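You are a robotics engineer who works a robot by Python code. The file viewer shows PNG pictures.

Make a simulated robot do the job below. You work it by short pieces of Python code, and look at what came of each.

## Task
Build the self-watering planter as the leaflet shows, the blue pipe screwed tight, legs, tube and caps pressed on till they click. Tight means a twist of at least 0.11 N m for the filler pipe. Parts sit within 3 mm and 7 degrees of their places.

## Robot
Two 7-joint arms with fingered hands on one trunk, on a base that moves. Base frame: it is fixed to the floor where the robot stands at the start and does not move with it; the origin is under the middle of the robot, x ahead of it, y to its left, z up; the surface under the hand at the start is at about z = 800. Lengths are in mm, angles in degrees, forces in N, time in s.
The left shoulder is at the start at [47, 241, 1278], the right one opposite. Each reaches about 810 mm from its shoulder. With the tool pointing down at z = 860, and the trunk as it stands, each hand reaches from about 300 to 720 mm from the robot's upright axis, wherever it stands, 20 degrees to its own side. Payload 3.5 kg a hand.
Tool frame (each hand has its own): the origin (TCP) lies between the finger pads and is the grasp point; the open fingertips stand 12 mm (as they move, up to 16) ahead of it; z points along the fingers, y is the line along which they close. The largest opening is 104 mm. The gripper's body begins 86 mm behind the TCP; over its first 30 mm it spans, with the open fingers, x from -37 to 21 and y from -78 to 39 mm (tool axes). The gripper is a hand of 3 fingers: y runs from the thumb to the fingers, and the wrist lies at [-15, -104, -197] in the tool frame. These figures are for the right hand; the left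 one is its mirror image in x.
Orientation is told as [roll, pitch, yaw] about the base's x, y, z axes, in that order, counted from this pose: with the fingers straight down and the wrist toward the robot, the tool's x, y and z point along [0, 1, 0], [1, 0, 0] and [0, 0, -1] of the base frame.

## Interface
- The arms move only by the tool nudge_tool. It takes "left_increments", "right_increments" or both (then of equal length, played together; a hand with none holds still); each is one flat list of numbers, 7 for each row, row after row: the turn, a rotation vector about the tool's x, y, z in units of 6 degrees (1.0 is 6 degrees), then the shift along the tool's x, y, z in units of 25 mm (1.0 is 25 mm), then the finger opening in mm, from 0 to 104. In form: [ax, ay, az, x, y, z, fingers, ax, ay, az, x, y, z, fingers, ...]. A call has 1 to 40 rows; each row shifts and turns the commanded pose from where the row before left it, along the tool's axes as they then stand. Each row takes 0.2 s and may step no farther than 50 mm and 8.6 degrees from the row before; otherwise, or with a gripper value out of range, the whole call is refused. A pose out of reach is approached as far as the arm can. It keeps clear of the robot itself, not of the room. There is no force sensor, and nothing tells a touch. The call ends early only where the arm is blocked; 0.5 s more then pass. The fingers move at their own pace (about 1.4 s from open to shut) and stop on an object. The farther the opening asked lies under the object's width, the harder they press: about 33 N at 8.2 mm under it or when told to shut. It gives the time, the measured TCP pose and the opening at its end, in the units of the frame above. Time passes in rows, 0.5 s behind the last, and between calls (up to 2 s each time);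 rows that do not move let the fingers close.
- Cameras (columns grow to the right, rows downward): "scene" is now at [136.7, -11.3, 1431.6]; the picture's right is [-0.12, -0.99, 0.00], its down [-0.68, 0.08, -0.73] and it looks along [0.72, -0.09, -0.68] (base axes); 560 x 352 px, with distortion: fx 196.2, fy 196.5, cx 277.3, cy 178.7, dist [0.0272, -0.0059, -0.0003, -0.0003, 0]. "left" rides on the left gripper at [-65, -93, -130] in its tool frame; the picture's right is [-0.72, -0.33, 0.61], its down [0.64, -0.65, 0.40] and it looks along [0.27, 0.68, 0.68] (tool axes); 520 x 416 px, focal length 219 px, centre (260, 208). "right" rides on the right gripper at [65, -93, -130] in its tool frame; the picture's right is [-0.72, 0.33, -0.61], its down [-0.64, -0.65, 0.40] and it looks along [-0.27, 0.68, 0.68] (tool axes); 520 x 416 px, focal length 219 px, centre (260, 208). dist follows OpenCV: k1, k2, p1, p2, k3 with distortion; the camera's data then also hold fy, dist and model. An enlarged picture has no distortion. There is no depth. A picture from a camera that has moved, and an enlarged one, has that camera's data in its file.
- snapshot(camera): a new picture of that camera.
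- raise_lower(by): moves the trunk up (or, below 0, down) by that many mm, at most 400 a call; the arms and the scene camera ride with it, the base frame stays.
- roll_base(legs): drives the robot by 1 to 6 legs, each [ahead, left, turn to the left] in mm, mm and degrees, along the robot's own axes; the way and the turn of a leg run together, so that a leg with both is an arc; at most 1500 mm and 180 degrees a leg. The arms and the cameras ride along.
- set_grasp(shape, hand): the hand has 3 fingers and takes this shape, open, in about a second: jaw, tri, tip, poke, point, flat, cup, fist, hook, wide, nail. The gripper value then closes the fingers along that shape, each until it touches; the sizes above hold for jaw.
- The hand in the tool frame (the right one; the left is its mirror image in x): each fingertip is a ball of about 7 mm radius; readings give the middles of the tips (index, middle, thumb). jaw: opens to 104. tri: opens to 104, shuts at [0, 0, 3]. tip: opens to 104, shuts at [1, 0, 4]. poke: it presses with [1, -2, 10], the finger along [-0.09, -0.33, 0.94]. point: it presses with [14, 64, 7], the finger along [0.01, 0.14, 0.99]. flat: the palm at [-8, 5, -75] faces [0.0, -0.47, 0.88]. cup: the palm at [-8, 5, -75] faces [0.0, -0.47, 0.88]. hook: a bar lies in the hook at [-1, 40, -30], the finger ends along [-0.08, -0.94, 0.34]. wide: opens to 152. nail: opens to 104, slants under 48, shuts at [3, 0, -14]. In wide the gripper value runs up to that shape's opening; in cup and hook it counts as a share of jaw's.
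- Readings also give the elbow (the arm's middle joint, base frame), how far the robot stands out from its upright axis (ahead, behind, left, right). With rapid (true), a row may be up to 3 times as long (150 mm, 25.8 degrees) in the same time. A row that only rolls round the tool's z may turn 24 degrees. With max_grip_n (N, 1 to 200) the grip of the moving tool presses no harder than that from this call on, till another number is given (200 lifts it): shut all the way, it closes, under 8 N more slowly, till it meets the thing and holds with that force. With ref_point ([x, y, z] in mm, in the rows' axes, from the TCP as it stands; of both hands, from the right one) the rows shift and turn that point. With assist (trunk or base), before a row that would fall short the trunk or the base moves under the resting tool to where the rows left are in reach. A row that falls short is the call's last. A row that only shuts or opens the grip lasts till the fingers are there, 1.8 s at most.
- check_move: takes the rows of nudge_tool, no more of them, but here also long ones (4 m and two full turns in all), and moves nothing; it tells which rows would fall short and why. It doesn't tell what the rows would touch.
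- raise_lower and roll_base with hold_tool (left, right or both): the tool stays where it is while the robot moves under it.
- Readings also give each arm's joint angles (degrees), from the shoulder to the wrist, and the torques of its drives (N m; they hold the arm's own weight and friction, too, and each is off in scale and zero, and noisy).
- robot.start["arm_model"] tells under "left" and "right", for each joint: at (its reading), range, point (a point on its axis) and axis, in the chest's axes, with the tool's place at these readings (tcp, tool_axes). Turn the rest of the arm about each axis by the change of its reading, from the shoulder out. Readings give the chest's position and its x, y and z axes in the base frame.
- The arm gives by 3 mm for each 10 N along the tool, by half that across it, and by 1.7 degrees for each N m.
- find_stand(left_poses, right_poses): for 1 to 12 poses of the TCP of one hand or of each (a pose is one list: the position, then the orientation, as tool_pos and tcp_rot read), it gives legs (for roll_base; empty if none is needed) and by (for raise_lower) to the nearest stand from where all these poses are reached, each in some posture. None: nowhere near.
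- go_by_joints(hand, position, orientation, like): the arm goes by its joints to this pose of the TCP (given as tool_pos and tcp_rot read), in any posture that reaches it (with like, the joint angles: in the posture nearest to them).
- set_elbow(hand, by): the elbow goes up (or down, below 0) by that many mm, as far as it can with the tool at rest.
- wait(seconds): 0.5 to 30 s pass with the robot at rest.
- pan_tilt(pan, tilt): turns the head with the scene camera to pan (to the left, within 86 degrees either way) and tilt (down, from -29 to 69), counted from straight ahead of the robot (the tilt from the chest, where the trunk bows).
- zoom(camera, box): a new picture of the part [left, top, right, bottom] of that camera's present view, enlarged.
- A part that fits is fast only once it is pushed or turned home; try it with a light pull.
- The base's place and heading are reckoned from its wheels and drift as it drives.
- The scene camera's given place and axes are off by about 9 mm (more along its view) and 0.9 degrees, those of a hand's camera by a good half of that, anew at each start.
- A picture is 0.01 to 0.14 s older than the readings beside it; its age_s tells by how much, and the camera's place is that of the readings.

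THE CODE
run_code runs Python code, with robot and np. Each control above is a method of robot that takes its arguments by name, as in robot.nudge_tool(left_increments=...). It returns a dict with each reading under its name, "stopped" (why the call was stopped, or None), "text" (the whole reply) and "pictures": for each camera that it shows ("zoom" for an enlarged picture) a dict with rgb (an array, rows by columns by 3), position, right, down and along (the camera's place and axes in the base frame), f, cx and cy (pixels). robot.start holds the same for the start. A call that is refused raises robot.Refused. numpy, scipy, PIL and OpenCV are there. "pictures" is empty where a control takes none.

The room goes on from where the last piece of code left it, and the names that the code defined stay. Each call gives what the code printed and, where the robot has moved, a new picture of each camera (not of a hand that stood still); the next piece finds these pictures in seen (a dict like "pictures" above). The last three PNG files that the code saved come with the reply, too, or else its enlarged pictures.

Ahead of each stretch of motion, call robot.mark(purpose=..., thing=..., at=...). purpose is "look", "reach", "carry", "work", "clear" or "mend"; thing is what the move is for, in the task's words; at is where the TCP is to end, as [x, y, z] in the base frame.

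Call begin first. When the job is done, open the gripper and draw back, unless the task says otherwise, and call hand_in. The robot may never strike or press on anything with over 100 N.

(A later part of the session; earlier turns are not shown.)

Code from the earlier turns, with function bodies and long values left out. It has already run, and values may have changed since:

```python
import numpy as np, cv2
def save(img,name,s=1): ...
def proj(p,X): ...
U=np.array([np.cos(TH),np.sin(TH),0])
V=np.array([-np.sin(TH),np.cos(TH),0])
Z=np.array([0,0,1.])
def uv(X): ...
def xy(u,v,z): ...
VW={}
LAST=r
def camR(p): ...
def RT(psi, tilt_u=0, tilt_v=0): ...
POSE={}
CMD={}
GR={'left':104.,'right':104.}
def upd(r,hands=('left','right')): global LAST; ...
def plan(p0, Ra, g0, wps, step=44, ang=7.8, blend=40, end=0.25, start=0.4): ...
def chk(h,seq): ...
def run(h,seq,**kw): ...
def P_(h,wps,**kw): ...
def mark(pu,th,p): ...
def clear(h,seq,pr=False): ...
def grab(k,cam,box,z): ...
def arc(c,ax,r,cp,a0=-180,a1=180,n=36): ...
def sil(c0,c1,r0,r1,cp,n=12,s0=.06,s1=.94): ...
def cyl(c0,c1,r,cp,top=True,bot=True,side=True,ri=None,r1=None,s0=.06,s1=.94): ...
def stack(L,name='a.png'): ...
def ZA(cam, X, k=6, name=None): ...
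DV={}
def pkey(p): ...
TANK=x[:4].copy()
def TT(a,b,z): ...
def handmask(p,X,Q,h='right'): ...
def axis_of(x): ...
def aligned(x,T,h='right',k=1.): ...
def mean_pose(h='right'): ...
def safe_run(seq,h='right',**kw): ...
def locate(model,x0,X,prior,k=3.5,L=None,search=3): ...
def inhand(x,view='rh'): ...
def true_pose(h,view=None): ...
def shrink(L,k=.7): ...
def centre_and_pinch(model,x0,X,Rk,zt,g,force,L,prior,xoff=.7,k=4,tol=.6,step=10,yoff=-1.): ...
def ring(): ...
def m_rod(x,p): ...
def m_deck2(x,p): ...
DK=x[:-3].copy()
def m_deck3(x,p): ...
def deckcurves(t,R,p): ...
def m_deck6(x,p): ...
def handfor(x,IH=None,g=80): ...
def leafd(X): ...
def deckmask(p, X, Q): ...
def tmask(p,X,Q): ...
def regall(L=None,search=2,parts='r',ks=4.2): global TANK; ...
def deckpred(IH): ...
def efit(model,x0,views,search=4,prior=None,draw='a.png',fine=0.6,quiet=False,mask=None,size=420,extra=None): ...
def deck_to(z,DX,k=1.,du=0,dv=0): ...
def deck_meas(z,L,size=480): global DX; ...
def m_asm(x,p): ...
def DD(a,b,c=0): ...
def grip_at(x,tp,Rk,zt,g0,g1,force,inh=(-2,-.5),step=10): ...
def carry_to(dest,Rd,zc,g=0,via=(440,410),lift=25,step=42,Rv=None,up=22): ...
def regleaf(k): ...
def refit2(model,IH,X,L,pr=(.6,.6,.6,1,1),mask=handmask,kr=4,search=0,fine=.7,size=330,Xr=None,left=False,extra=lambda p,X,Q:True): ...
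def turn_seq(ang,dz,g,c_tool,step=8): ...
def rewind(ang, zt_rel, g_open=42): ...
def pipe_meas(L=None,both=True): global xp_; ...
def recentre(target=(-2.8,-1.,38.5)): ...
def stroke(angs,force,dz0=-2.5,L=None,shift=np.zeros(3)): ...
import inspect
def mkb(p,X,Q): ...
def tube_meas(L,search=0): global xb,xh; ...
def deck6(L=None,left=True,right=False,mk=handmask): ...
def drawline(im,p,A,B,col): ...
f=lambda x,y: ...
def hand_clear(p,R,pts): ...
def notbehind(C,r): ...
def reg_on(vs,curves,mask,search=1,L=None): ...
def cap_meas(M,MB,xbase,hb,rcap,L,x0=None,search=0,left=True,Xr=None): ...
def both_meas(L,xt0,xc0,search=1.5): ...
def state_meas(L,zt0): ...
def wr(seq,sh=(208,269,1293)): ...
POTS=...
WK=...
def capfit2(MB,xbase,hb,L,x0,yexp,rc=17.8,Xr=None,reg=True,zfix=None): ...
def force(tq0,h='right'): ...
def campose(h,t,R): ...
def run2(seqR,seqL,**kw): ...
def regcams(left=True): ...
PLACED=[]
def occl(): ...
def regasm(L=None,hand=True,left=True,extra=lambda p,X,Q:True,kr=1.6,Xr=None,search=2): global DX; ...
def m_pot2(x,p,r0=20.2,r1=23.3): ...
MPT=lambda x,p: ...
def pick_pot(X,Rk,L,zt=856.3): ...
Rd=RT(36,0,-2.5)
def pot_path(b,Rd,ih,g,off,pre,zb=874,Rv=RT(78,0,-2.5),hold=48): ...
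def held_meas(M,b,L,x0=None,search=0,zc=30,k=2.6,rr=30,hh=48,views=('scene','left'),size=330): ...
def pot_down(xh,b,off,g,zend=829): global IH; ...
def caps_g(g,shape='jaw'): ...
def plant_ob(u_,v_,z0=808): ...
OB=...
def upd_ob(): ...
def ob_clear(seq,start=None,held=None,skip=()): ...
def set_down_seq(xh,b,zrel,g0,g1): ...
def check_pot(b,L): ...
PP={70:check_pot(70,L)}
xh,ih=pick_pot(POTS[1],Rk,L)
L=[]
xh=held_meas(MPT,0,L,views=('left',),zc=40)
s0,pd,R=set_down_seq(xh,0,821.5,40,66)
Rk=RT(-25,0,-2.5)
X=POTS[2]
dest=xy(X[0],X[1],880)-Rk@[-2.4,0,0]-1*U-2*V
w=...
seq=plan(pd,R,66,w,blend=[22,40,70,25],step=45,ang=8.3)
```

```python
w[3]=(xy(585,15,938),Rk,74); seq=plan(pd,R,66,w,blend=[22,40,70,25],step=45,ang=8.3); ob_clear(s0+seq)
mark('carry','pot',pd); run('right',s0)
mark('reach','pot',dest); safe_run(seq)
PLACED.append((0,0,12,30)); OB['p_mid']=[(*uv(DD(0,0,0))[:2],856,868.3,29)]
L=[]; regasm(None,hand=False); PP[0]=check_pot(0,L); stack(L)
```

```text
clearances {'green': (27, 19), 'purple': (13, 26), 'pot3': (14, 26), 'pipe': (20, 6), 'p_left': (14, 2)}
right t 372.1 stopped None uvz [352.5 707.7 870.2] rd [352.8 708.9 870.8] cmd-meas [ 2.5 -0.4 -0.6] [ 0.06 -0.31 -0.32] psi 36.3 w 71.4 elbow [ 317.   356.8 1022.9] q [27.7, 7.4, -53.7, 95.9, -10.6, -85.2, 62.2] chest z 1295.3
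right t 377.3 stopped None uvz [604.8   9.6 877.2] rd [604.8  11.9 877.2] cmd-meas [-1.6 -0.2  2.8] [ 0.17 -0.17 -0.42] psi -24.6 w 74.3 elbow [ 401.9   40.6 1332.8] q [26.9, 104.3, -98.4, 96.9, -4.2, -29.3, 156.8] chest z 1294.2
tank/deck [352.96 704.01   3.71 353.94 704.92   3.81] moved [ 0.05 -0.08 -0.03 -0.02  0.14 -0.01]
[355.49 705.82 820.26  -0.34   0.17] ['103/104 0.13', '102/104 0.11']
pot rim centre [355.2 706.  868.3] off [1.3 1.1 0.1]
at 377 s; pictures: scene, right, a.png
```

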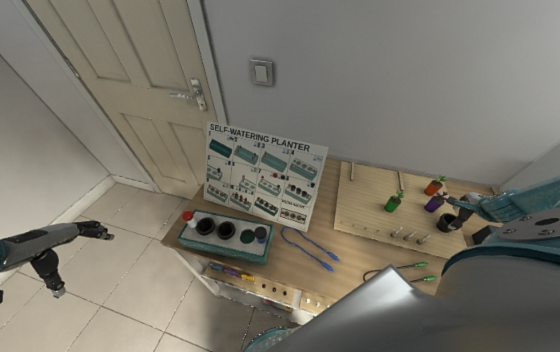

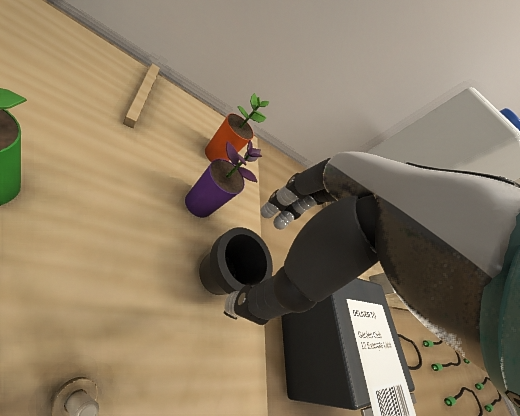

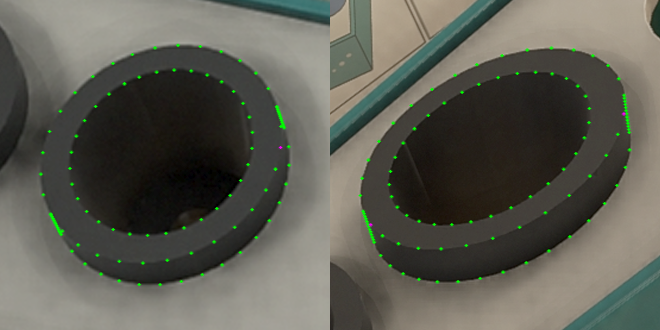

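```python
grab('r17','right',[170,80,290,230],4)
r=chk('right',P_('right',[(CMD['right'][0]-22*Z,Rk,74),(CMD['right'][0]+20*Z,Rk,74),(xy(565,45,942),RT(-15,0,-2.5),74),(xy(452,365,935),RT(78,0,-2.5),74),(xy(388,560,966),RT(57,0,-2.5),74),(xy(358,640,968),RT(36,0,-2.5),74),(xy(358,640,870),RT(36,0,-2.5),74)],blend=[0,5,30,70,40,30],step=42))
assert 'every row' in r['text']
L=[]; xh,ih=pick_pot(POTS[2],Rk,L,zt=857.5); shrink(L,1.3); del OB['pot3']
seq,dest=pot_path(-70,Rd,ih,40,6,[(xy(565,45,942),RT(-15,0,-2.5),40)],zb=885,hold=50)
clear('right',seq); print(wr(seq),[uv(s[0]).round().tolist() for s in seq]); ob_clear(seq,held=[(ih,36,23),(ih+Rk.T@Z*36,12,29)]); r=chk('right',seq)
```

```text
26 rows: every row is in reach
[604.77   6.9  808.    -0.     0.  ] ['89/112 0.23']
tcp [604.4  10.4 878.1]
right t 379.8 stopped None uvz [606.7   9.6 855.7] rd [608.   10.5 855.9] cmd-meas [-1.3 -1.4  3.2] [ 0.14 -0.24 -0.45] psi -24.5 w 49.0 elbow [ 407.6   45.  1315.6] q [27.4, 100.3, -100.2, 92.7, -6.3, -29.3, 159.6] chest z 1294.2
[[6.1, 31.0, 4.5], [-11.2, 31.8, 4.3], [-0.3, -33.9, 3.2]]
[607.44   5.78 808.25  -0.75  -0.03] ['72/82 0.14']
tcp [606.9   9.5 856.9] inhand [-2.97  0.03 48.68]
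min leaflet dist finger,thumb,knuckle,cam,wrist [ 76 113  98 252 243]
[434, 421, 387, 357, 342, 330, 320, 312, 304, 298, 293, 289, 286, 284, 278, 269, 257, 249, 250, 259, 277, 300, 326, 340, 345] [[605.0, 8.0, 869.0], [605.0, 9.0, 894.0], [584.0, 28.0, 920.0], [564.0, 53.0, 939.0], [553.0, 79.0, 941.0], [544.0, 105.0, 941.0], [534.0, 132.0, 940.0], [525.0, 158.0, 940.0], [516.0, 184.0, 939.0], [507.0, 210.0, 938.0], [498.0, 236.0, 938.0], [488.0, 262.0, 937.0], [479.0, 288.0, 937.0], [469.0, 316.0, 936.0], [456.0, 353.0, 937.0], [443.0, 392.0, 941.0], [431.0, 430.0, 946.0], [418.0, 468.0, 952.0], [406.0, 507.0, 959.0], [393.0, 545.0, 965.0], [380.0, 582.0, 968.0], [368.0, 613.0, 969.0], [359.0, 637.0, 964.0], [357.0, 642.0, 944.0], [357.0, 642.0, 934.0]]
clearances {'purple': (14, 1), 'purple*': (21, 1), 'wick1*': (19, 9), 'wick2*': (20, 8), 'wick3*': (21, 6), 'pipe': (26, 24), 'pipe*': (8, 23), 'p_mid*': (20, 24)}
25 rows: every row is in reach
at 380 s; pictures: scene, right, a.png
```

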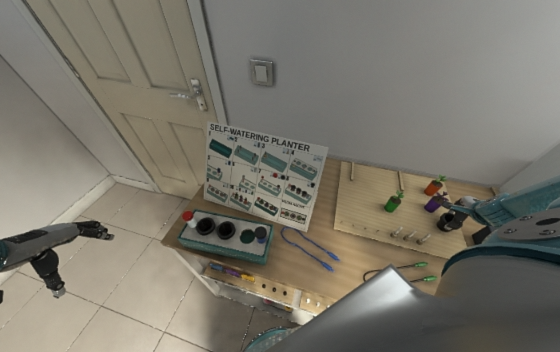

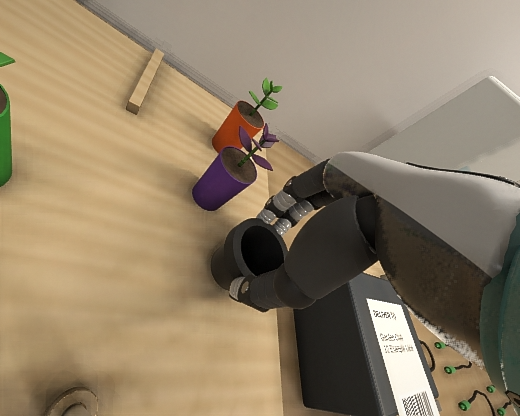

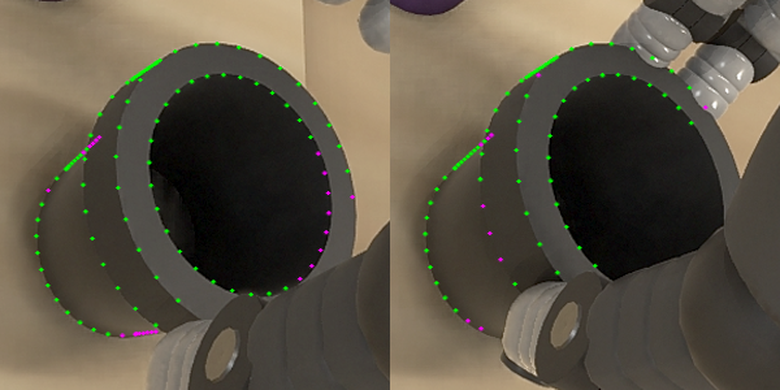

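```python
seq,dest=pot_path(-70,Rd,ih,40,8,[(xy(565,45,942),RT(-15,0,-2.5),40)],zb=880,hold=53); ob_clear(seq,held=[(ih,36,23),(ih+Rk.T@Z*36,12,29)])
mark('carry','pot',dest); safe_run(seq); print(LAST['right_fingertips'])
IH=(ih,Rk.T@Z); L=[]; xh=held_meas(MPT,-70,L,search=2,views=('left',)); stack(L)
```

```text
clearances {'purple': (14, 1), 'purple*': (21, 1), 'wick1*': (19, 9), 'wick2*': (20, 7), 'wick3*': (21, 6), 'pipe': (24, 24), 'pipe*': (11, 23), 'p_mid*': (15, 24)}
right t 385.3 stopped None uvz [353.4 644.4 927.3] rd [353.7 643.9 927.7] cmd-meas [ 3.8 -0.2  1.4] [-0.15 -0.03 -0.36] psi 36.4 w 48.1 elbow [ 332.3  311.6 1019.2] q [23.4, 15.4, -50.9, 118.1, -9.4, -98.2, 58.4] chest z 1294.5
[[6.8, 29.9, 3.8], [-11.4, 30.3, 4.4], [-0.3, -33.9, 3.2]]
tank/deck [352.94 704.06   3.7  353.86 705.02   3.81] moved [-0.02  0.06 -0.   -0.08  0.1   0.  ]
hand cam offset [-0.89  0.5   1.56]
[355.78 642.78 880.07  -0.48  -1.06] ['71/82 0.23', '83/97 0.18']
 err [-2.72  7.58] z 880.07 inhand [-3.8  -0.78 48.76]
at 385 s; pictures: scene, right, a.png
```

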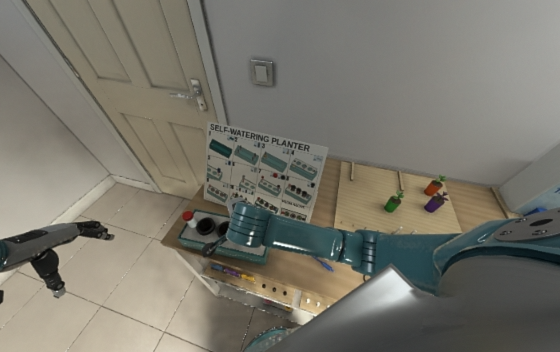

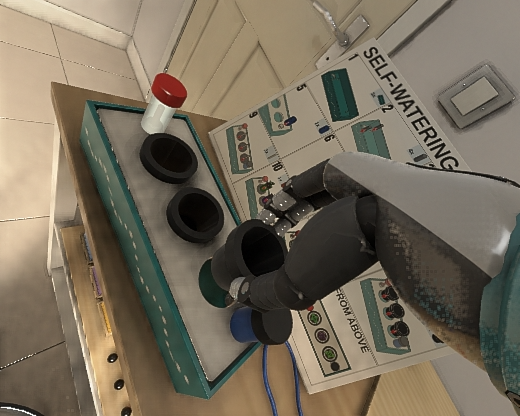

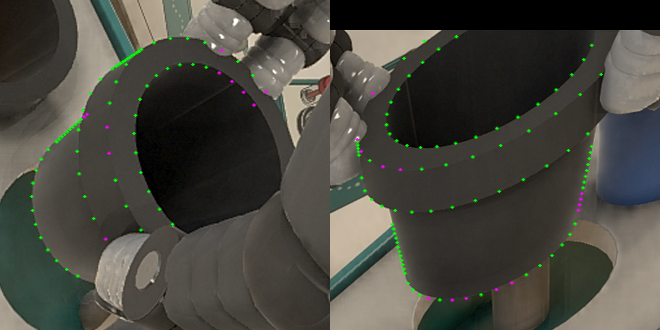

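```python
IH=inhand(xh,'tr'); p1,R1=aligned(xh,xy(*uv(DD(0,-70+2.4,0))[:2],871),k=.8)
run('right',P_('right',[(p1,R1,40)],step=8))
L=[]; xh=held_meas(MPT,-70,L,views=('left',)); stack(L)
rc=xy(*xh[:3])+42*axis_of(xh); print('rim-cap gap',np.linalg.norm((rc-DD(0,DK[11],0))[:2])-28.82-17.8)
```

```text
right t 386.5 stopped None uvz [358.7 641.2 919.1] rd [358.9 642.  918.1] cmd-meas [ 1.4 -1.5  0.5] [-0.38  0.14 -0.28] psi 36.3 w 47.6 elbow [ 333.4  304.4 1015.7] q [22.7, 16.2, -50.5, 117.2, -8.8, -96.7, 58.3] chest z 1294.5
tank/deck [352.97 703.98   3.71 353.81 705.04   3.86] moved [ 0.03 -0.08  0.01 -0.05  0.01  0.04]
hand cam offset [-0.82 -0.07 -1.83]
[360.32 637.79 869.92  -0.39   0.13] ['71/79 0.15', '98/109 0.17']
 err [1.82 2.59] z 869.92 inhand [-3.98 -1.68 47.3 ]
rim-cap gap 1.9839835613828747
at 387 s; pictures: scene, right, a.png
```

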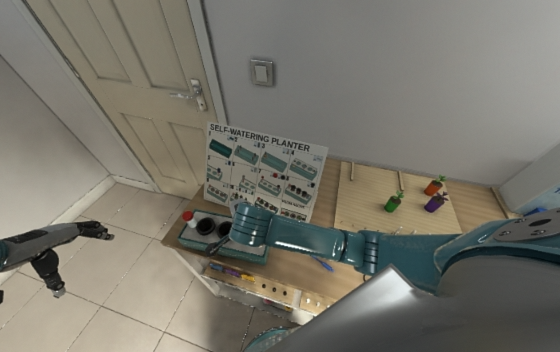

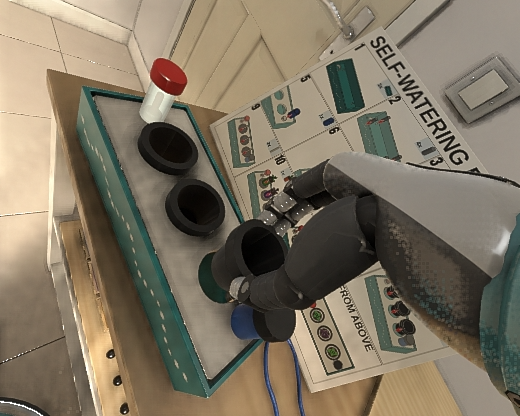

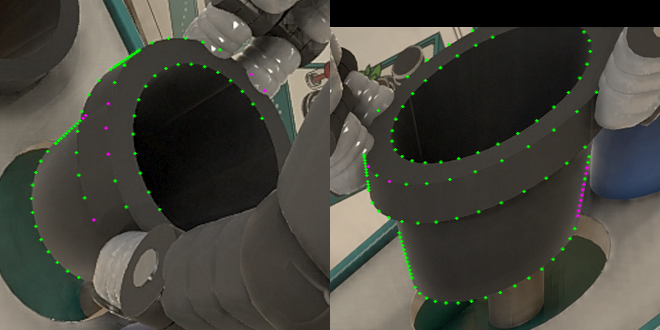

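```python
IH=inhand(xh,'tr'); p,R=CMD['right']; a=p-(xh[2]-841.5)*Z-.6*U; b_=p-(xh[2]-828)*Z-1.0*U-2.8*V
run('right',P_('right',[(a,R,40),(b_,R,40)],step=10,blend=[1.5]))
L=[]; xh=held_meas(MPT,-70,L,views=('left',),zc=40); stack(L); print(LAST['right_fingertips'])
```

```text
right t 388.3 stopped None uvz [354.  637.6 874.1] rd [357.7 637.9 875.1] cmd-meas [ 5.  -0.6  3.5] [-0.38 -0.07 -0.26] psi 36.3 w 47.6 elbow [ 322.3  292.2 1013.4] q [19.4, 17.0, -51.8, 111.8, -11.5, -89.1, 60.9] chest z 1294.5
tank/deck [352.81 704.07   3.6  353.78 705.61   3.86] moved [-0.17  0.09 -0.11 -0.04  0.58 -0.  ]
hand cam offset [ 1.41 -0.02  0.76]
[358.93 634.25 826.59  -0.42   0.43] ['50/52 0.12', '71/75 0.12']
 err [ 0.43 -1.55] z 826.59 inhand [-4.62 -0.71 48.31]
[[5.4, 30.1, 4.6], [-11.4, 30.3, 4.4], [1.2, -33.5, 3.0]]
at 388 s; pictures: scene, right, a.png
```

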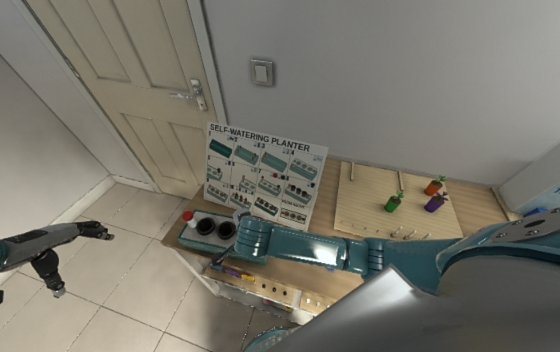

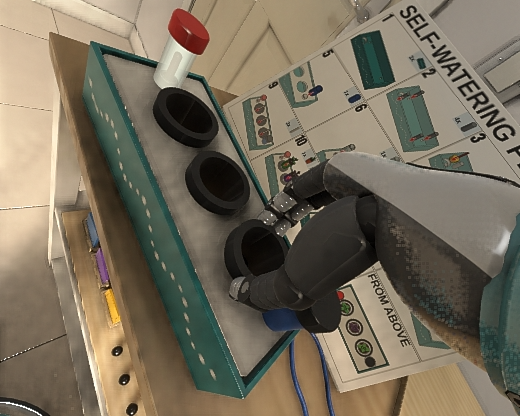

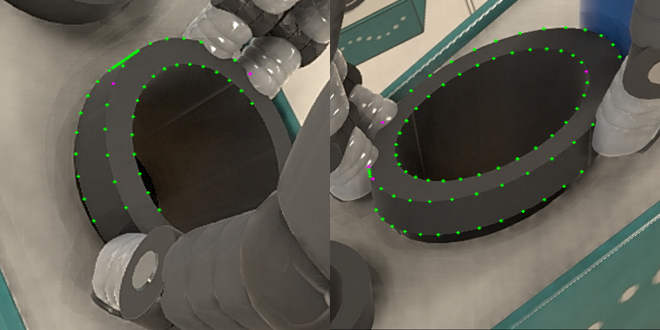

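```python
DX=np.r_[353.88,705.0,856.25,0,0,3.82]; TANK[:]=[352.95,704.03,800,3.71]
p,R=CMD['right']; e=-.8*U+.4*V; pd=p+e-(xh[2]-821.2)*Z
mark('carry','pot',pd); run('right',[((p+pd)/2+e*.4,R,40),(pd,R,40),(pd,R,66)])
PLACED.append((-70,0,12,30)); OB['p_right']=[(*uv(DD(0,-70,0))[:2],856,868.3,29)]
d70=DD(0,0,0)-DD(0,-70,0); G=pd+d70+1.2*Z+.6*U+.5*V
seq=P_('right',[(pd+28*Z,R,66),(G+26*Z,R,68),(G,R,68)],step=26,blend=[9,9]); ob_clear(seq)
mark('mend','pot',G); safe_run(seq)
def pots_meas(L,bs,cams=('right','left')):
    out={}
    c0=[DD(0,DK[8],0),DD(0,DK[8],45.7),DD(0,DK[11],0),DD(0,DK[11],35.5)]; c1=[DD(0,DK[8],46),DD(0,DK[8],58),DD(0,DK[11],36),DD(0,DK[11],48)]; oc=notbehind((c0,c1),[13.2,16.2,15.7,18.8])
    for b in bs:
        H=uv(DD(0,b,0)); vs=[ZA(c_,DD(0,b,6),{'right':3,'left':5,'scene':6}[c_],c_[0]+'h') for c_ in cams]
        x=efit(lambda x,p:cyl(xy(x[0],x[1],x[2]-12),xy(*x[:3]),28.82,p['position'],ri=21.9),[H[0],H[1],868.25],vs,search=1.5,prior=[3,3,.3],mask=lambda p,X,Q:oc(p,X,Q)&handmask(p,X,Q),draw=L,size=250,quiet=True)
        T_=uv(TT(0,b,0)); print('pot',b,x.round(2),'off deck',(x[:2]-H[:2]).round(2),'off tank',(x[:2]-T_[:2]).round(2)); out[b]=x
    return out
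def reghand(Xr,kr=1.6,L=None):
    regcams(); oc=occl(); ZA('right',Xr,kr,'tr'); DV.pop(pkey(VW['tr']),None)
    y=efit(lambda d,p:[c+xy(*d) for c in m_asm(np.r_[TANK[0],TANK[1],800,TANK[3],DX],p)],[0,0,0],['tr'],search=2.5,prior=[1.5,1.5,1.5],draw=L,mask=lambda p,X,Q:handmask(p,X,Q)&oc(p,X,Q),quiet=True,fine=.7)
    DV[pkey(VW['tr'])]=np.r_[camR(VW['tr']).T@xy(*(-y)),0,0,0]; print('hand cam offset',(-y).round(2))
L=[]; reghand(DD(0,0,0)); PQ=pots_meas(L,[70,0,-70]); t,Rm=true_pose('right','tr'); print('pot2 in hand',Rm.T@(xy(*PQ[0])-t),uv(t)); shrink(L,1)
```

```text
right t 390.2 stopped None uvz [354.4 636.4 869.8] rd [356.9 636.8 870.9] cmd-meas [3.8 1.  2.5] [-0.39 -0.16 -0.32] psi 36.3 w 69.3 elbow [ 321.7  287.5 1012.9] q [19.0, 17.0, -51.9, 111.2, -11.8, -88.3, 61.2] chest z 1294.5
clearances {'pipe': (16, 0), 'p_left': (13, 6), 'p_mid': (0, 6), 'p_right': (0, 0)}
right t 392.0 stopped None uvz [351.7 707.7 871.7] rd [353.2 708.  872.4] cmd-meas [ 2.5 -0.   1.8] [-0.17  0.   -0.32] psi 36.3 w 68.3 elbow [ 310.   358.3 1024.4] q [27.0, 6.3, -52.9, 95.8, -11.8, -86.2, 60.9] chest z 1294.2
hand cam offset [-0.57  2.47 -0.77]
pot 70 [348.48 775.25 869.55] off deck [-0.72  0.45] off tank [0.08 1.35]
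pot 0 [354.56 706.12 868.79] off deck [0.66 1.12] off tank [1.56 2.12]
pot -70 [358.23 636.55 868.42] off deck [-0.27  1.35] off tank [0.73 2.35]
pot2 in hand [-5.320319    0.30918375  2.13154995] [351.1 710.2 870.9]
at 392 s; pictures: scene, right, a.png
```

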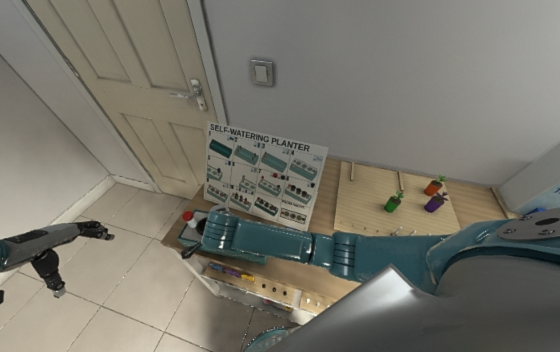

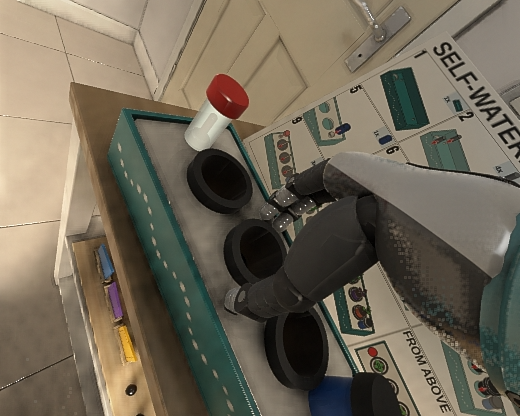

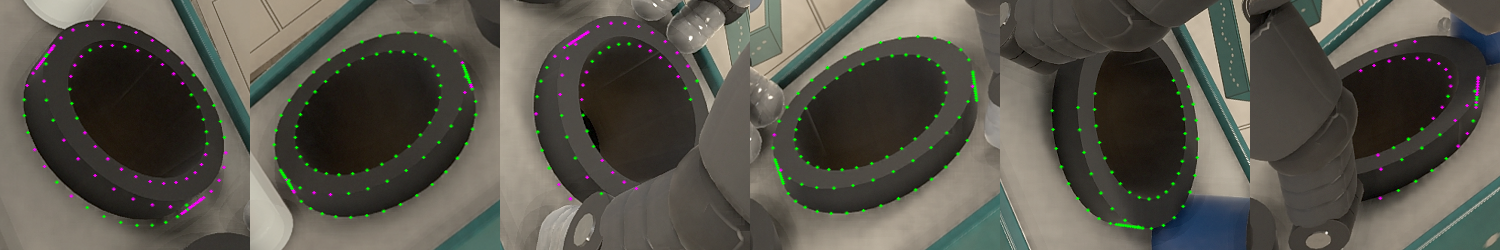

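```python
def rim(x,p): return cyl(xy(x[0],x[1],856.25),xy(x[0],x[1],868.25),28.82,p['position'],ri=21.9)
def tall_mask():
    c0=[DD(0,DK[8],0),DD(0,DK[8],45.7),DD(0,DK[11],0),DD(0,DK[11],35.5)]; c1=[DD(0,DK[8],46),DD(0,DK[8],58),DD(0,DK[11],36),DD(0,DK[11],48)]; return notbehind((c0,c1),[13.2,16.2,15.7,18.8])
def pots_meas(L,bs,cams=('left',),x0=None):
    out={}; oc=tall_mask()
    for b in bs:
        H=uv(DD(0,b,0)); vs=[ZA(c_,DD(0,b,6),{'right':3,'left':5,'scene':6}[c_],c_[0]+'h') for c_ in cams]
        x=efit(rim,H[:2] if x0 is None else x0[b][:2],vs,search=2,prior=[3,3],mask=lambda p,X,Q:oc(p,X,Q)&handmask(p,X,Q),draw=L,size=250,quiet=True)
        T_=uv(TT(0,b,0)); print('pot',b,x.round(2),'off deck',(x[:2]-H[:2]).round(2),'off tank',(x[:2]-T_[:2]).round(2)); out[b]=x
    return out
L=[]; PQ=pots_meas(L,[70,0,-70])
def capcurves(p):
    a=DD(0,DK[8],0)+.15*U+.4*V; b=DD(0,DK[11],0)+.15*U+.2*V
    return cyl(a+45.8*Z,a+58*Z,15.2,p['position'],top=False)+[arc(a+58*Z,Z,15.2,p['position'],70,290,20)]+cyl(b+35.8*Z,b+48*Z,17.75,p['position'],top=False)+[arc(b+48*Z,Z,17.75,p['position'],70,290,20)]
def reghand(Xr,kr=1.6,L=None,extra=lambda p,X,Q:True,bs=(70,0,-70),search=3):
    oc=tall_mask(); ZA('right',Xr,kr,'tr'); DV.pop(pkey(VW['tr']),None)
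    y=efit(lambda d,p:[c+xy(*d) for b in bs for c in rim(PQ[b],p)]+[c+xy(*d) for c in capcurves(p)],[0,0,0],['tr'],search=search,prior=[1.5,1.5,1.5],draw=L,mask=lambda p,X,Q:handmask(p,X,Q)&(oc(p,X,Q)|(X[:,2]>891))&extra(p,X,Q),quiet=True,fine=.7,size=500)
    DV[pkey(VW['tr'])]=np.r_[camR(VW['tr']).T@xy(*(-y)),0,0,0]; print('hand cam offset',(-y).round(2))
L2=[]; reghand(DD(0,0,0),L=L2); t,Rm=true_pose('right','tr'); print('pot2 in hand',Rm.T@(xy(*PQ[0],868.25)-t),uv(t)); stack([np.concatenate(L,1)]+L2)
```

```text
pot 70 [349.73 774.93] off deck [0.53 0.13] off tank [1.33 1.03]
pot 0 [355.04 705.91] off deck [1.14 0.91] off tank [2.04 1.91]
pot -70 [358.22 634.09] off deck [-0.28 -1.11] off tank [ 0.72 -0.11]
hand cam offset [-0.42 -0.07 -1.12]
pot2 in hand [-3.64111154  1.94224441  2.36945817] [351.3 707.7 870.5]
at 392 s; pictures: a.png
```

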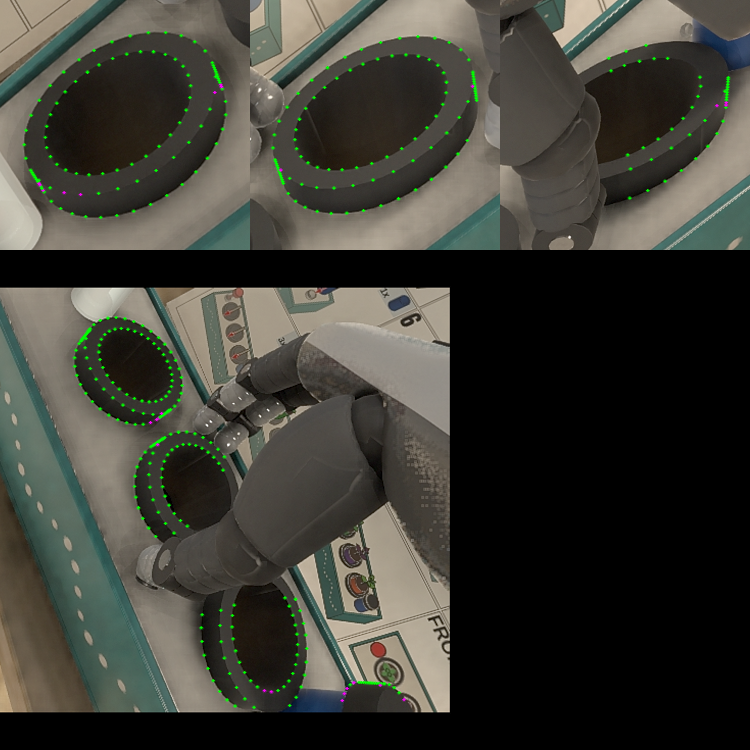

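```python
p,R=CMD['right']
run('right',[(p,R,44)],max_grip_n=8); print(LAST['right_fingertips'])
regcams(); L=[]; PQ.update(pots_meas(L,[70,0,-70],x0=PQ)); shrink(L,1.3)
```

```text
right t 393.2 stopped None uvz [351.8 707.5 871.8] rd [353.3 707.9 872.5] cmd-meas [2.4 0.3 1.7] [-0.2  -0.   -0.31] psi 36.3 w 50.3 elbow [ 311.8  357.5 1022.8] q [27.0, 6.4, -52.9, 95.8, -11.8, -86.2, 60.9] chest z 1294.2
[[6.1, 31.1, 4.5], [-10.9, 31.8, 3.6], [-0.3, -34.5, 3.2]]
pot 70 [349.75 774.94] off deck [0.55 0.14] off tank [1.35 1.04]
pot 0 [353.72 704.42] off deck [-0.18 -0.58] off tank [0.72 0.42]
pot -70 [358.18 634.12] off deck [-0.32 -1.08] off tank [ 0.68 -0.08]
at 393 s; pictures: scene, right, a.png
```

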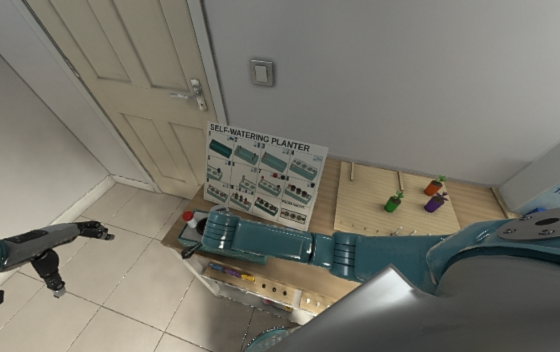

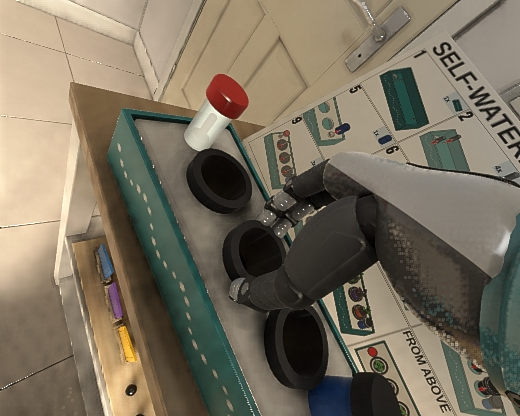

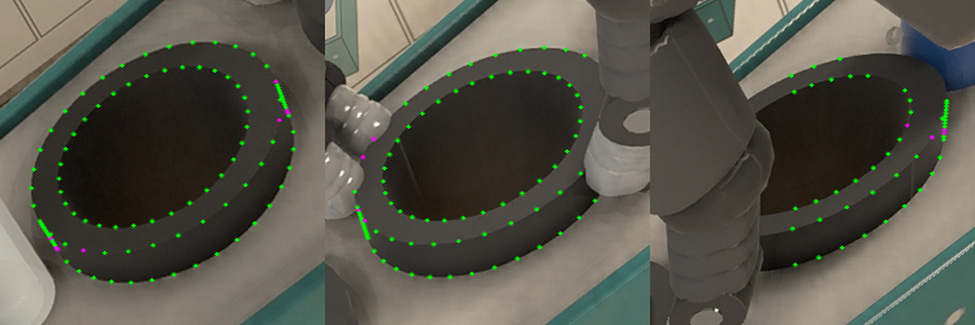

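```python
p,R=CMD['right']; up=xy(372,680,975); R1=RT(50)
mark('clear','pot',up); run('right',[(p,R,68)]); safe_run(P_('right',[(p+40*Z,R,68),(up,R1,80)],blend=[20],step=40))
r=robot.set_grasp(shape='tip',hand='right'); GR['right']=104; upd(r,('right',)); print(r['right_fingertips'])
regcams(); L=[]; PQ.update(pots_meas(None,[70,0,-70],x0=PQ))
tl=[]
for b in (70,0,-70):
    v=ZA('right',xy(*PQ[b],826),6,'rp%d'%b); im=(255*(v['rgb']/255.)**.45).astype(np.uint8); q=proj(v,xy(*PQ[b],824)); cv2.circle(im,(int(q[0]),int(q[1])),2,(255,0,0),-1); tl.append(im)
save(np.concatenate(tl,1),'a.png')
v=ZA('left',xy(490,800,860),4); save(v['rgb'],'b.png',2)
```

```text
right t 394.4 stopped None uvz [351.7 707.6 872. ] rd [353.2 707.9 872.7] cmd-meas [2.5 0.1 1.5] [-0.22  0.   -0.32] psi 36.3 w 68.2 elbow [ 311.8  357.5 1022.8] q [27.0, 6.4, -52.9, 95.8, -11.9, -86.2, 60.9] chest z 1294.2
right t 396.0 stopped None uvz [368.9 679.2 974.5] rd [369.7 680.1 973.1] cmd-meas [3.1 0.8 0.5] [-0.19  0.13 -0.52] psi 50.5 w 80.8 elbow [ 357.   344.9 1043.6] q [32.6, 14.4, -45.5, 115.5, 6.3, -96.9, 43.7] chest z 1294.6
[[0.1, 55.9, 2.6], [-8.3, -3.8, -43.6], [-0.1, -58.8, 1.3]]
pot 70 [349.8 775. ] off deck [0.6 0.2] off tank [1.4 1.1]
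pot 0 [353.62 704.44] off deck [-0.28 -0.56] off tank [0.62 0.44]
pot -70 [358.35 634.46] off deck [-0.15 -0.74] off tank [0.85 0.26]
at 397 s; pictures: scene, right, a.png, b.png
```

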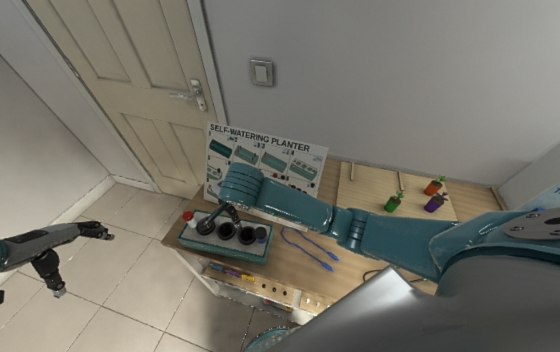

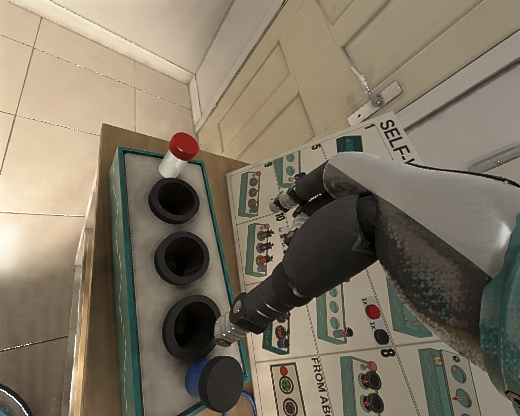

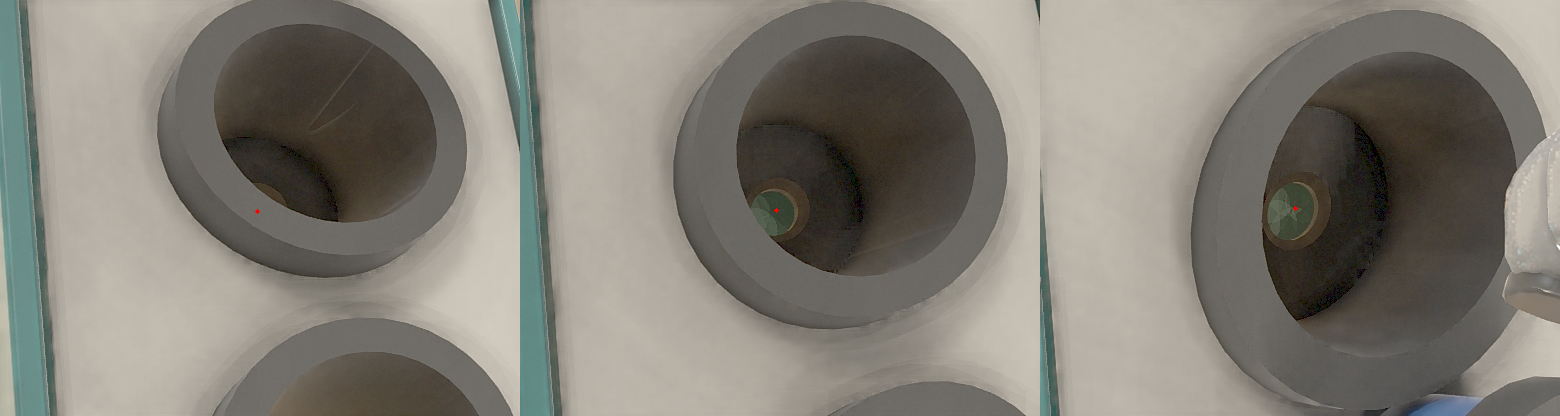

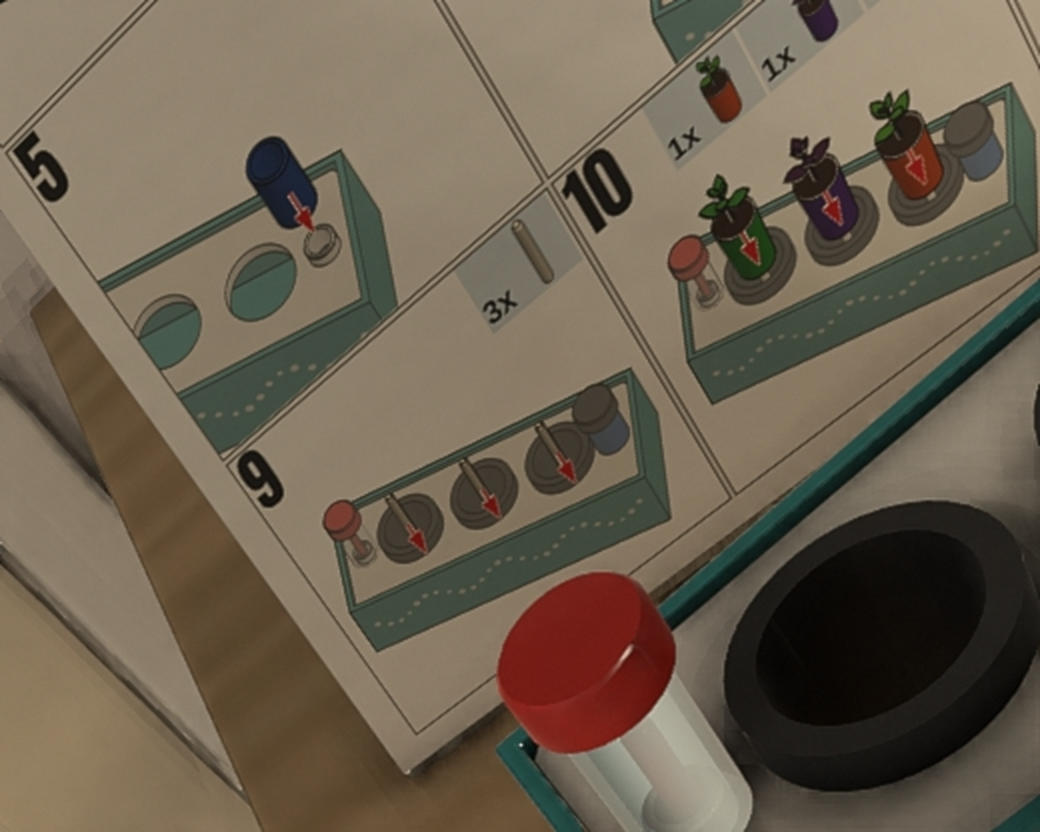

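```python
L=[]; reghand(DD(0,0,0),L=None)
v=ZA('right',xy(*PQ[-70],826),6,'rh'); v2=ZA('right',xy(*PQ[0],826),6,'rh2')
for vv,b in((v,-70),(v2,0)):
    vv['rgb']=(255*(vv['rgb']/255.)**.45).astype(np.uint8)
    y=efit(lambda x,p:[arc(xy(*PQ[b],x[0]),Z,x[1],p['position'],80,280,24),arc(xy(*PQ[b],x[2]),Z,x[3],p['position'],80,280,24),arc(xy(*PQ[b],x[0]),Z,x[4],p['position'],110,250,24)],[824,6.7,820.3,5,17.5],[vv],search=0,prior=[2,2,2,2,2],draw=L,size=300)
def m_wk(x,p):
    c0=xy(x[0],x[1],826); c1=xy(x[0]+x[4],x[1]+x[5],x[2]); return sil(c0,c1,x[3],x[3],p['position'],s0=.1,s1=.93)+[arc(c1-1.2*Z,Z,x[3]-.2,p['position'],110,250,10)]
WQ=[]
for i in range(3):
    y=efit(m_wk,[WK[i][0],WK[i][1],870,4,0,0],['s10','s0','r16'],search=1.5,prior=[2,2,2,.5,1,1],draw=L,size=200); WQ.append(y)
stack([np.concatenate(L[:2],1)]+L[2:])
```

```text
hand cam offset [ 0.48  0.31 -1.72]
[824.15   6.47 821.86   4.85  17.76] ['72/72 0.09']
[824.31   6.46 822.04   4.86  17.73] ['71/72 0.09']
[520.39 175.58 868.67   3.97  -0.04   0.08] ['32/34 0.15', '20/34 0.19', '30/34 0.14']
[520.   135.73 869.28   3.92  -0.12   0.24] ['33/34 0.20', '23/34 0.33', '33/34 0.19']
[519.46  96.3  869.21   3.93  -0.02  -0.19] ['30/34 0.19', '26/34 0.29', '33/34 0.16']
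at 397 s; pictures: a.png
```

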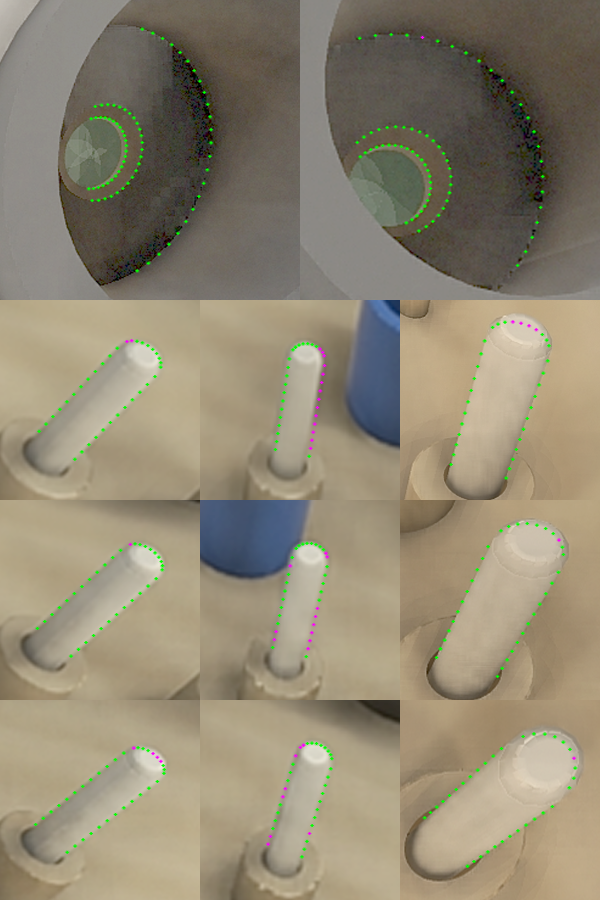

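```python
Rk=RT(72); X=WQ[0]; dest=xy(X[0],X[1],888)-Rk@[.3,-1,0]-1*U-2*V
w=[(xy(400,530,950),RT(66),70),(xy(455,365,925),Rk,45),(dest+22*Z+10*V,Rk,26),(dest,Rk,26)]
seq=P_('right',w,blend=[40,70,18],step=45); clear('right',seq); print(wr(seq)); ob_clear(seq)
mark('reach','wick',dest); safe_run(seq)
def m_wick(x,p):
    c0=xy(x[0],x[1],826); c1=xy(x[0],x[1],x[2]); return sil(c0,c1,3.95,3.95,p['position'],s0=.1,s1=.93)+[arc(c1-1.4*Z,Z,3.85,p['position'],100,260,10),arc(c0-3*Z,Z,9,p['position'],-100,100,16)]
L=[]; regasm_=None
x,tp=locate(lambda x,p:m_wick(x,p)[:-1],[X[0],X[1],869.8],xy(X[0],X[1],850),[3,3,.3],L=L,k=4); print(uv(tp),LAST['right_fingertips'])
regcams(); PQ.update(pots_meas(L,[70,0,-70],cams=('scene','left'),x0=PQ)); stack(L)
```

```text
min leaflet dist finger,thumb,knuckle,cam,wrist [ 65 112  87 243 231]
[347, 324, 297, 278, 266, 262, 266, 276, 291, 311, 335, 362, 386, 404, 411]
clearances {'wick1': (12, 14), 'wick2': (10, 14)}
right t 401.1 stopped None uvz [520.9 175.9 886.2] rd [523.  175.4 886.3] cmd-meas [-1.  -1.5  1.8] [-0.13  0.13 -0.32] psi 72.3 w 26.2 elbow [ 333.7   -6.9 1294.4] q [84.0, 114.1, -129.3, 101.0, -31.7, 24.9, 84.7] chest z 1294.0
[520.7  176.39 869.79] ['27/27 0.16']
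[521.5 175.4 886.7] [[0.4, 19.4, 3.3], [-8.6, -3.6, -47.3], [0.2, -21.3, 3.0]]
pot 70 [349.84 775.  ] off deck [0.64 0.2 ] off tank [1.44 1.1 ]
pot 0 [353.73 704.44] off deck [-0.17 -0.56] off tank [0.73 0.44]
pot -70 [358.39 634.45] off deck [-0.11 -0.75] off tank [0.89 0.25]
at 401 s; pictures: scene, right, a.png
```

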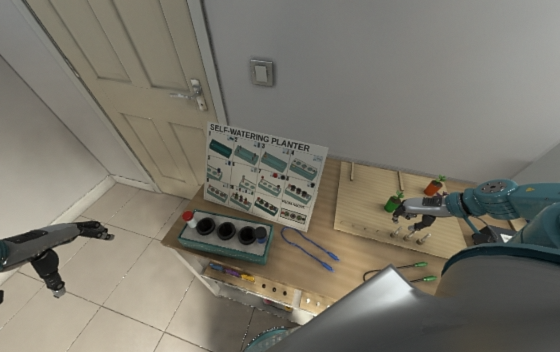

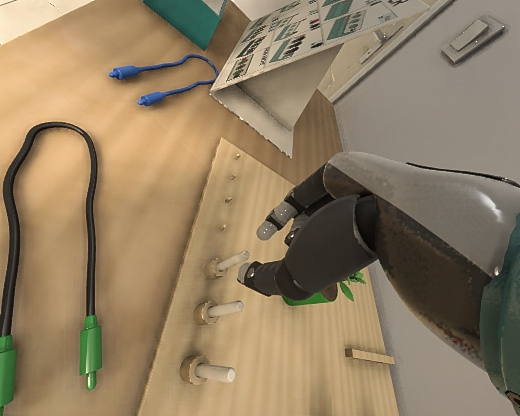

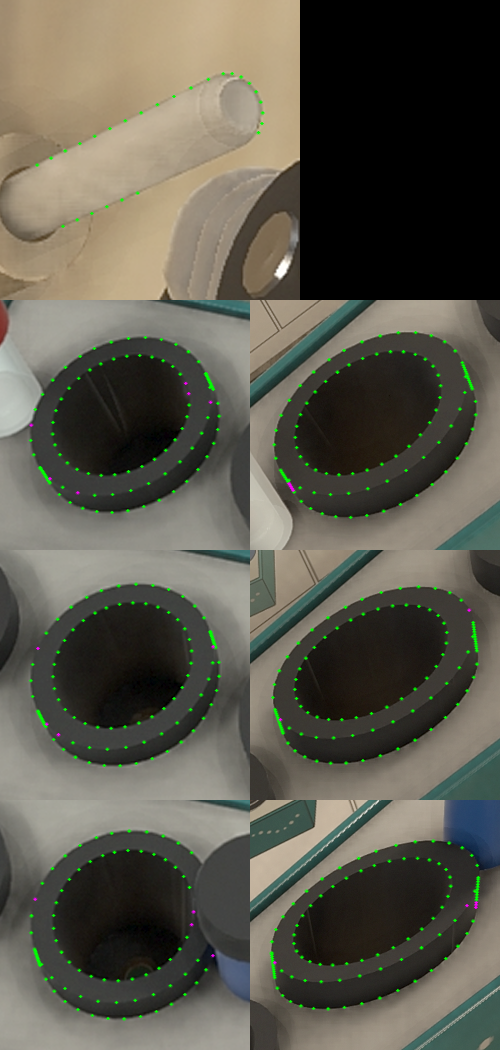

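```python
MW0=lambda x,p:m_wick(x,p)[:-1]
L=[]; x=centre_and_pinch(MW0,x,xy(x[0],x[1],852),Rk,870.3,22,6,L,[3,3,.3],xoff=.6)
def m_wh(Lw):
    def m(x,p):
        c0=xy(*x[:3]); ax=axis_of(x); return sil(c0,c0+Lw*ax,3.95,3.95,p['position'],n=22,s0=.05,s1=.93)+[arc(c0+1.4*ax,ax,3.85,p['position'],-75,75,10),arc(c0+(Lw-1.4)*ax,ax,3.85,p['position'],100,260,10)]
    return m
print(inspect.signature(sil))
v=ZA('right',xy(x[0],x[1],855),4,'rh'); save(v['rgb'],'b.png',1.5); shrink(L,1)
```

```text
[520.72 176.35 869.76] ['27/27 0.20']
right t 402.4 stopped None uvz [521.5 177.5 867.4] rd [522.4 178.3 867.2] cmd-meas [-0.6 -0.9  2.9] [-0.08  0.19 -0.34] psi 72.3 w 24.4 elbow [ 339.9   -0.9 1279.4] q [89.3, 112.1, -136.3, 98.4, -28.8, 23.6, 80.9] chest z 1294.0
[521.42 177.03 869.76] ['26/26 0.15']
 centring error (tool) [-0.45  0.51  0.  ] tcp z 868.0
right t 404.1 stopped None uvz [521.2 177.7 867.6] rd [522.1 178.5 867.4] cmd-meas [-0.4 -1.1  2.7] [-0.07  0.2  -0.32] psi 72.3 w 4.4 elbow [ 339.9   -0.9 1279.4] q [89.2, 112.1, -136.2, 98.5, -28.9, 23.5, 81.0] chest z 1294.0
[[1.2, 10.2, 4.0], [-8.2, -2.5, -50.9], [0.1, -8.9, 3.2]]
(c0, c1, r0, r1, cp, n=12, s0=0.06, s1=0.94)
at 404 s; pictures: scene, right, b.png, a.png
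```

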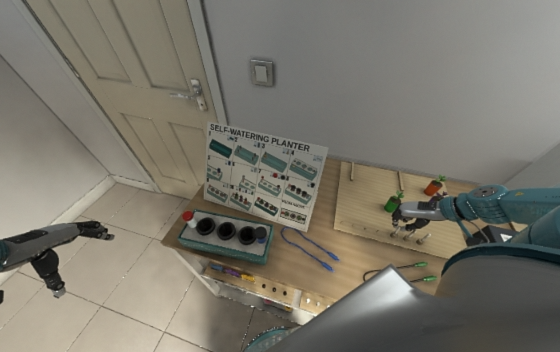

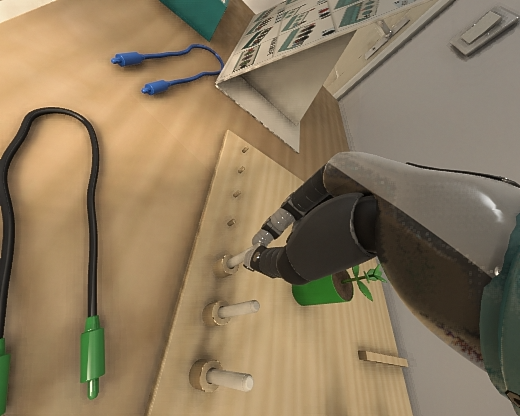

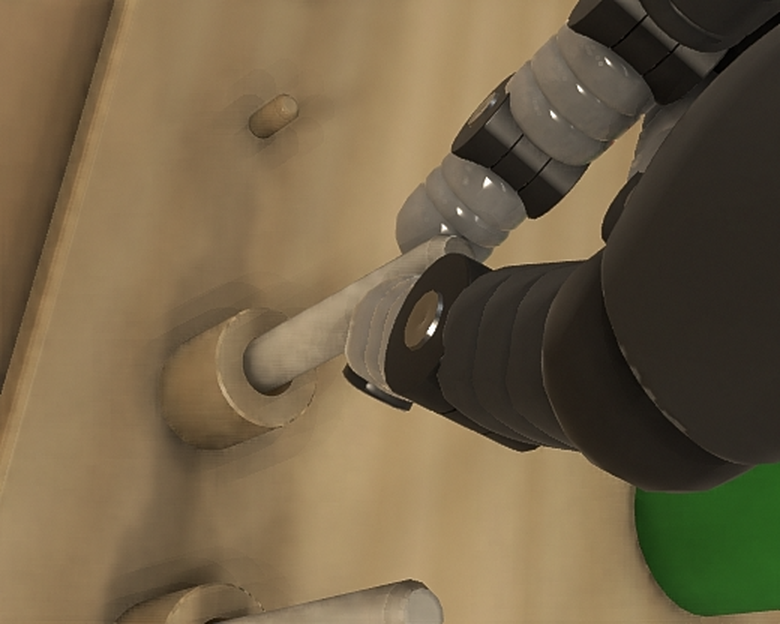

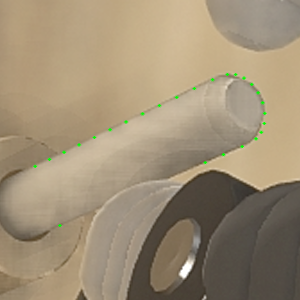

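```python
p,R=CMD['right']; mark('carry','wick',p+36*Z)
run('right',P_('right',[(p+36*Z,R,0)],step=14,start=.4)); print(LAST['right_fingertips'])
t=mean_pose(); C=t-30*Z
regcams(left=False)
vr=ZA('right',C,5,'rh'); vr['position']=vr['position']+t-POSE['right'][0]; vs_=ZA('scene',C,6,'sh')
save(np.concatenate([cv2.resize(vr['rgb'],(780,624)),cv2.resize(vs_['rgb'][71:279,150:410],(780,624))],1),'b.png')
c=uv(t); L=[]
y=efit(lambda x,p:m_wh(x[5])(x[:5],p),[c[0],c[1],c[2]-60,0,0,62],[vr,vs_],search=3,prior=[3,3,3,5,5,3],mask=handmask,draw=L,size=400); stack(L)
Rm=POSE['right'][1]; print('bottom',Rm.T@(xy(*y[:3])-t),'top',Rm.T@(xy(*y[:3])+y[5]*axis_of(y)-t))
```

```text
right t 405.4 stopped None uvz [520.7 177.4 902.8] rd [522.5 177.8 904.2] cmd-meas [ 0.1 -0.8  3.5] [-0.09  0.16 -0.25] psi 72.2 w 4.0 elbow [ 328.3   -9.3 1304.6] q [80.7, 115.6, -124.5, 103.4, -34.7, 25.5, 88.6] chest z 1296.0
[[1.2, 10.2, 4.0], [-9.4, -1.9, -58.2], [0.1, -8.9, 3.2]]
[519.91 175.47 846.06  -1.87   1.17  63.56] ['43/44 0.18', '21/56 0.25']
bottom [ 0.91558277 -2.34570369 58.20460419] top [ 3.14701395 -1.60247741 -5.3152574 ]
at 405 s; pictures: scene, right, b.png, a.png
```

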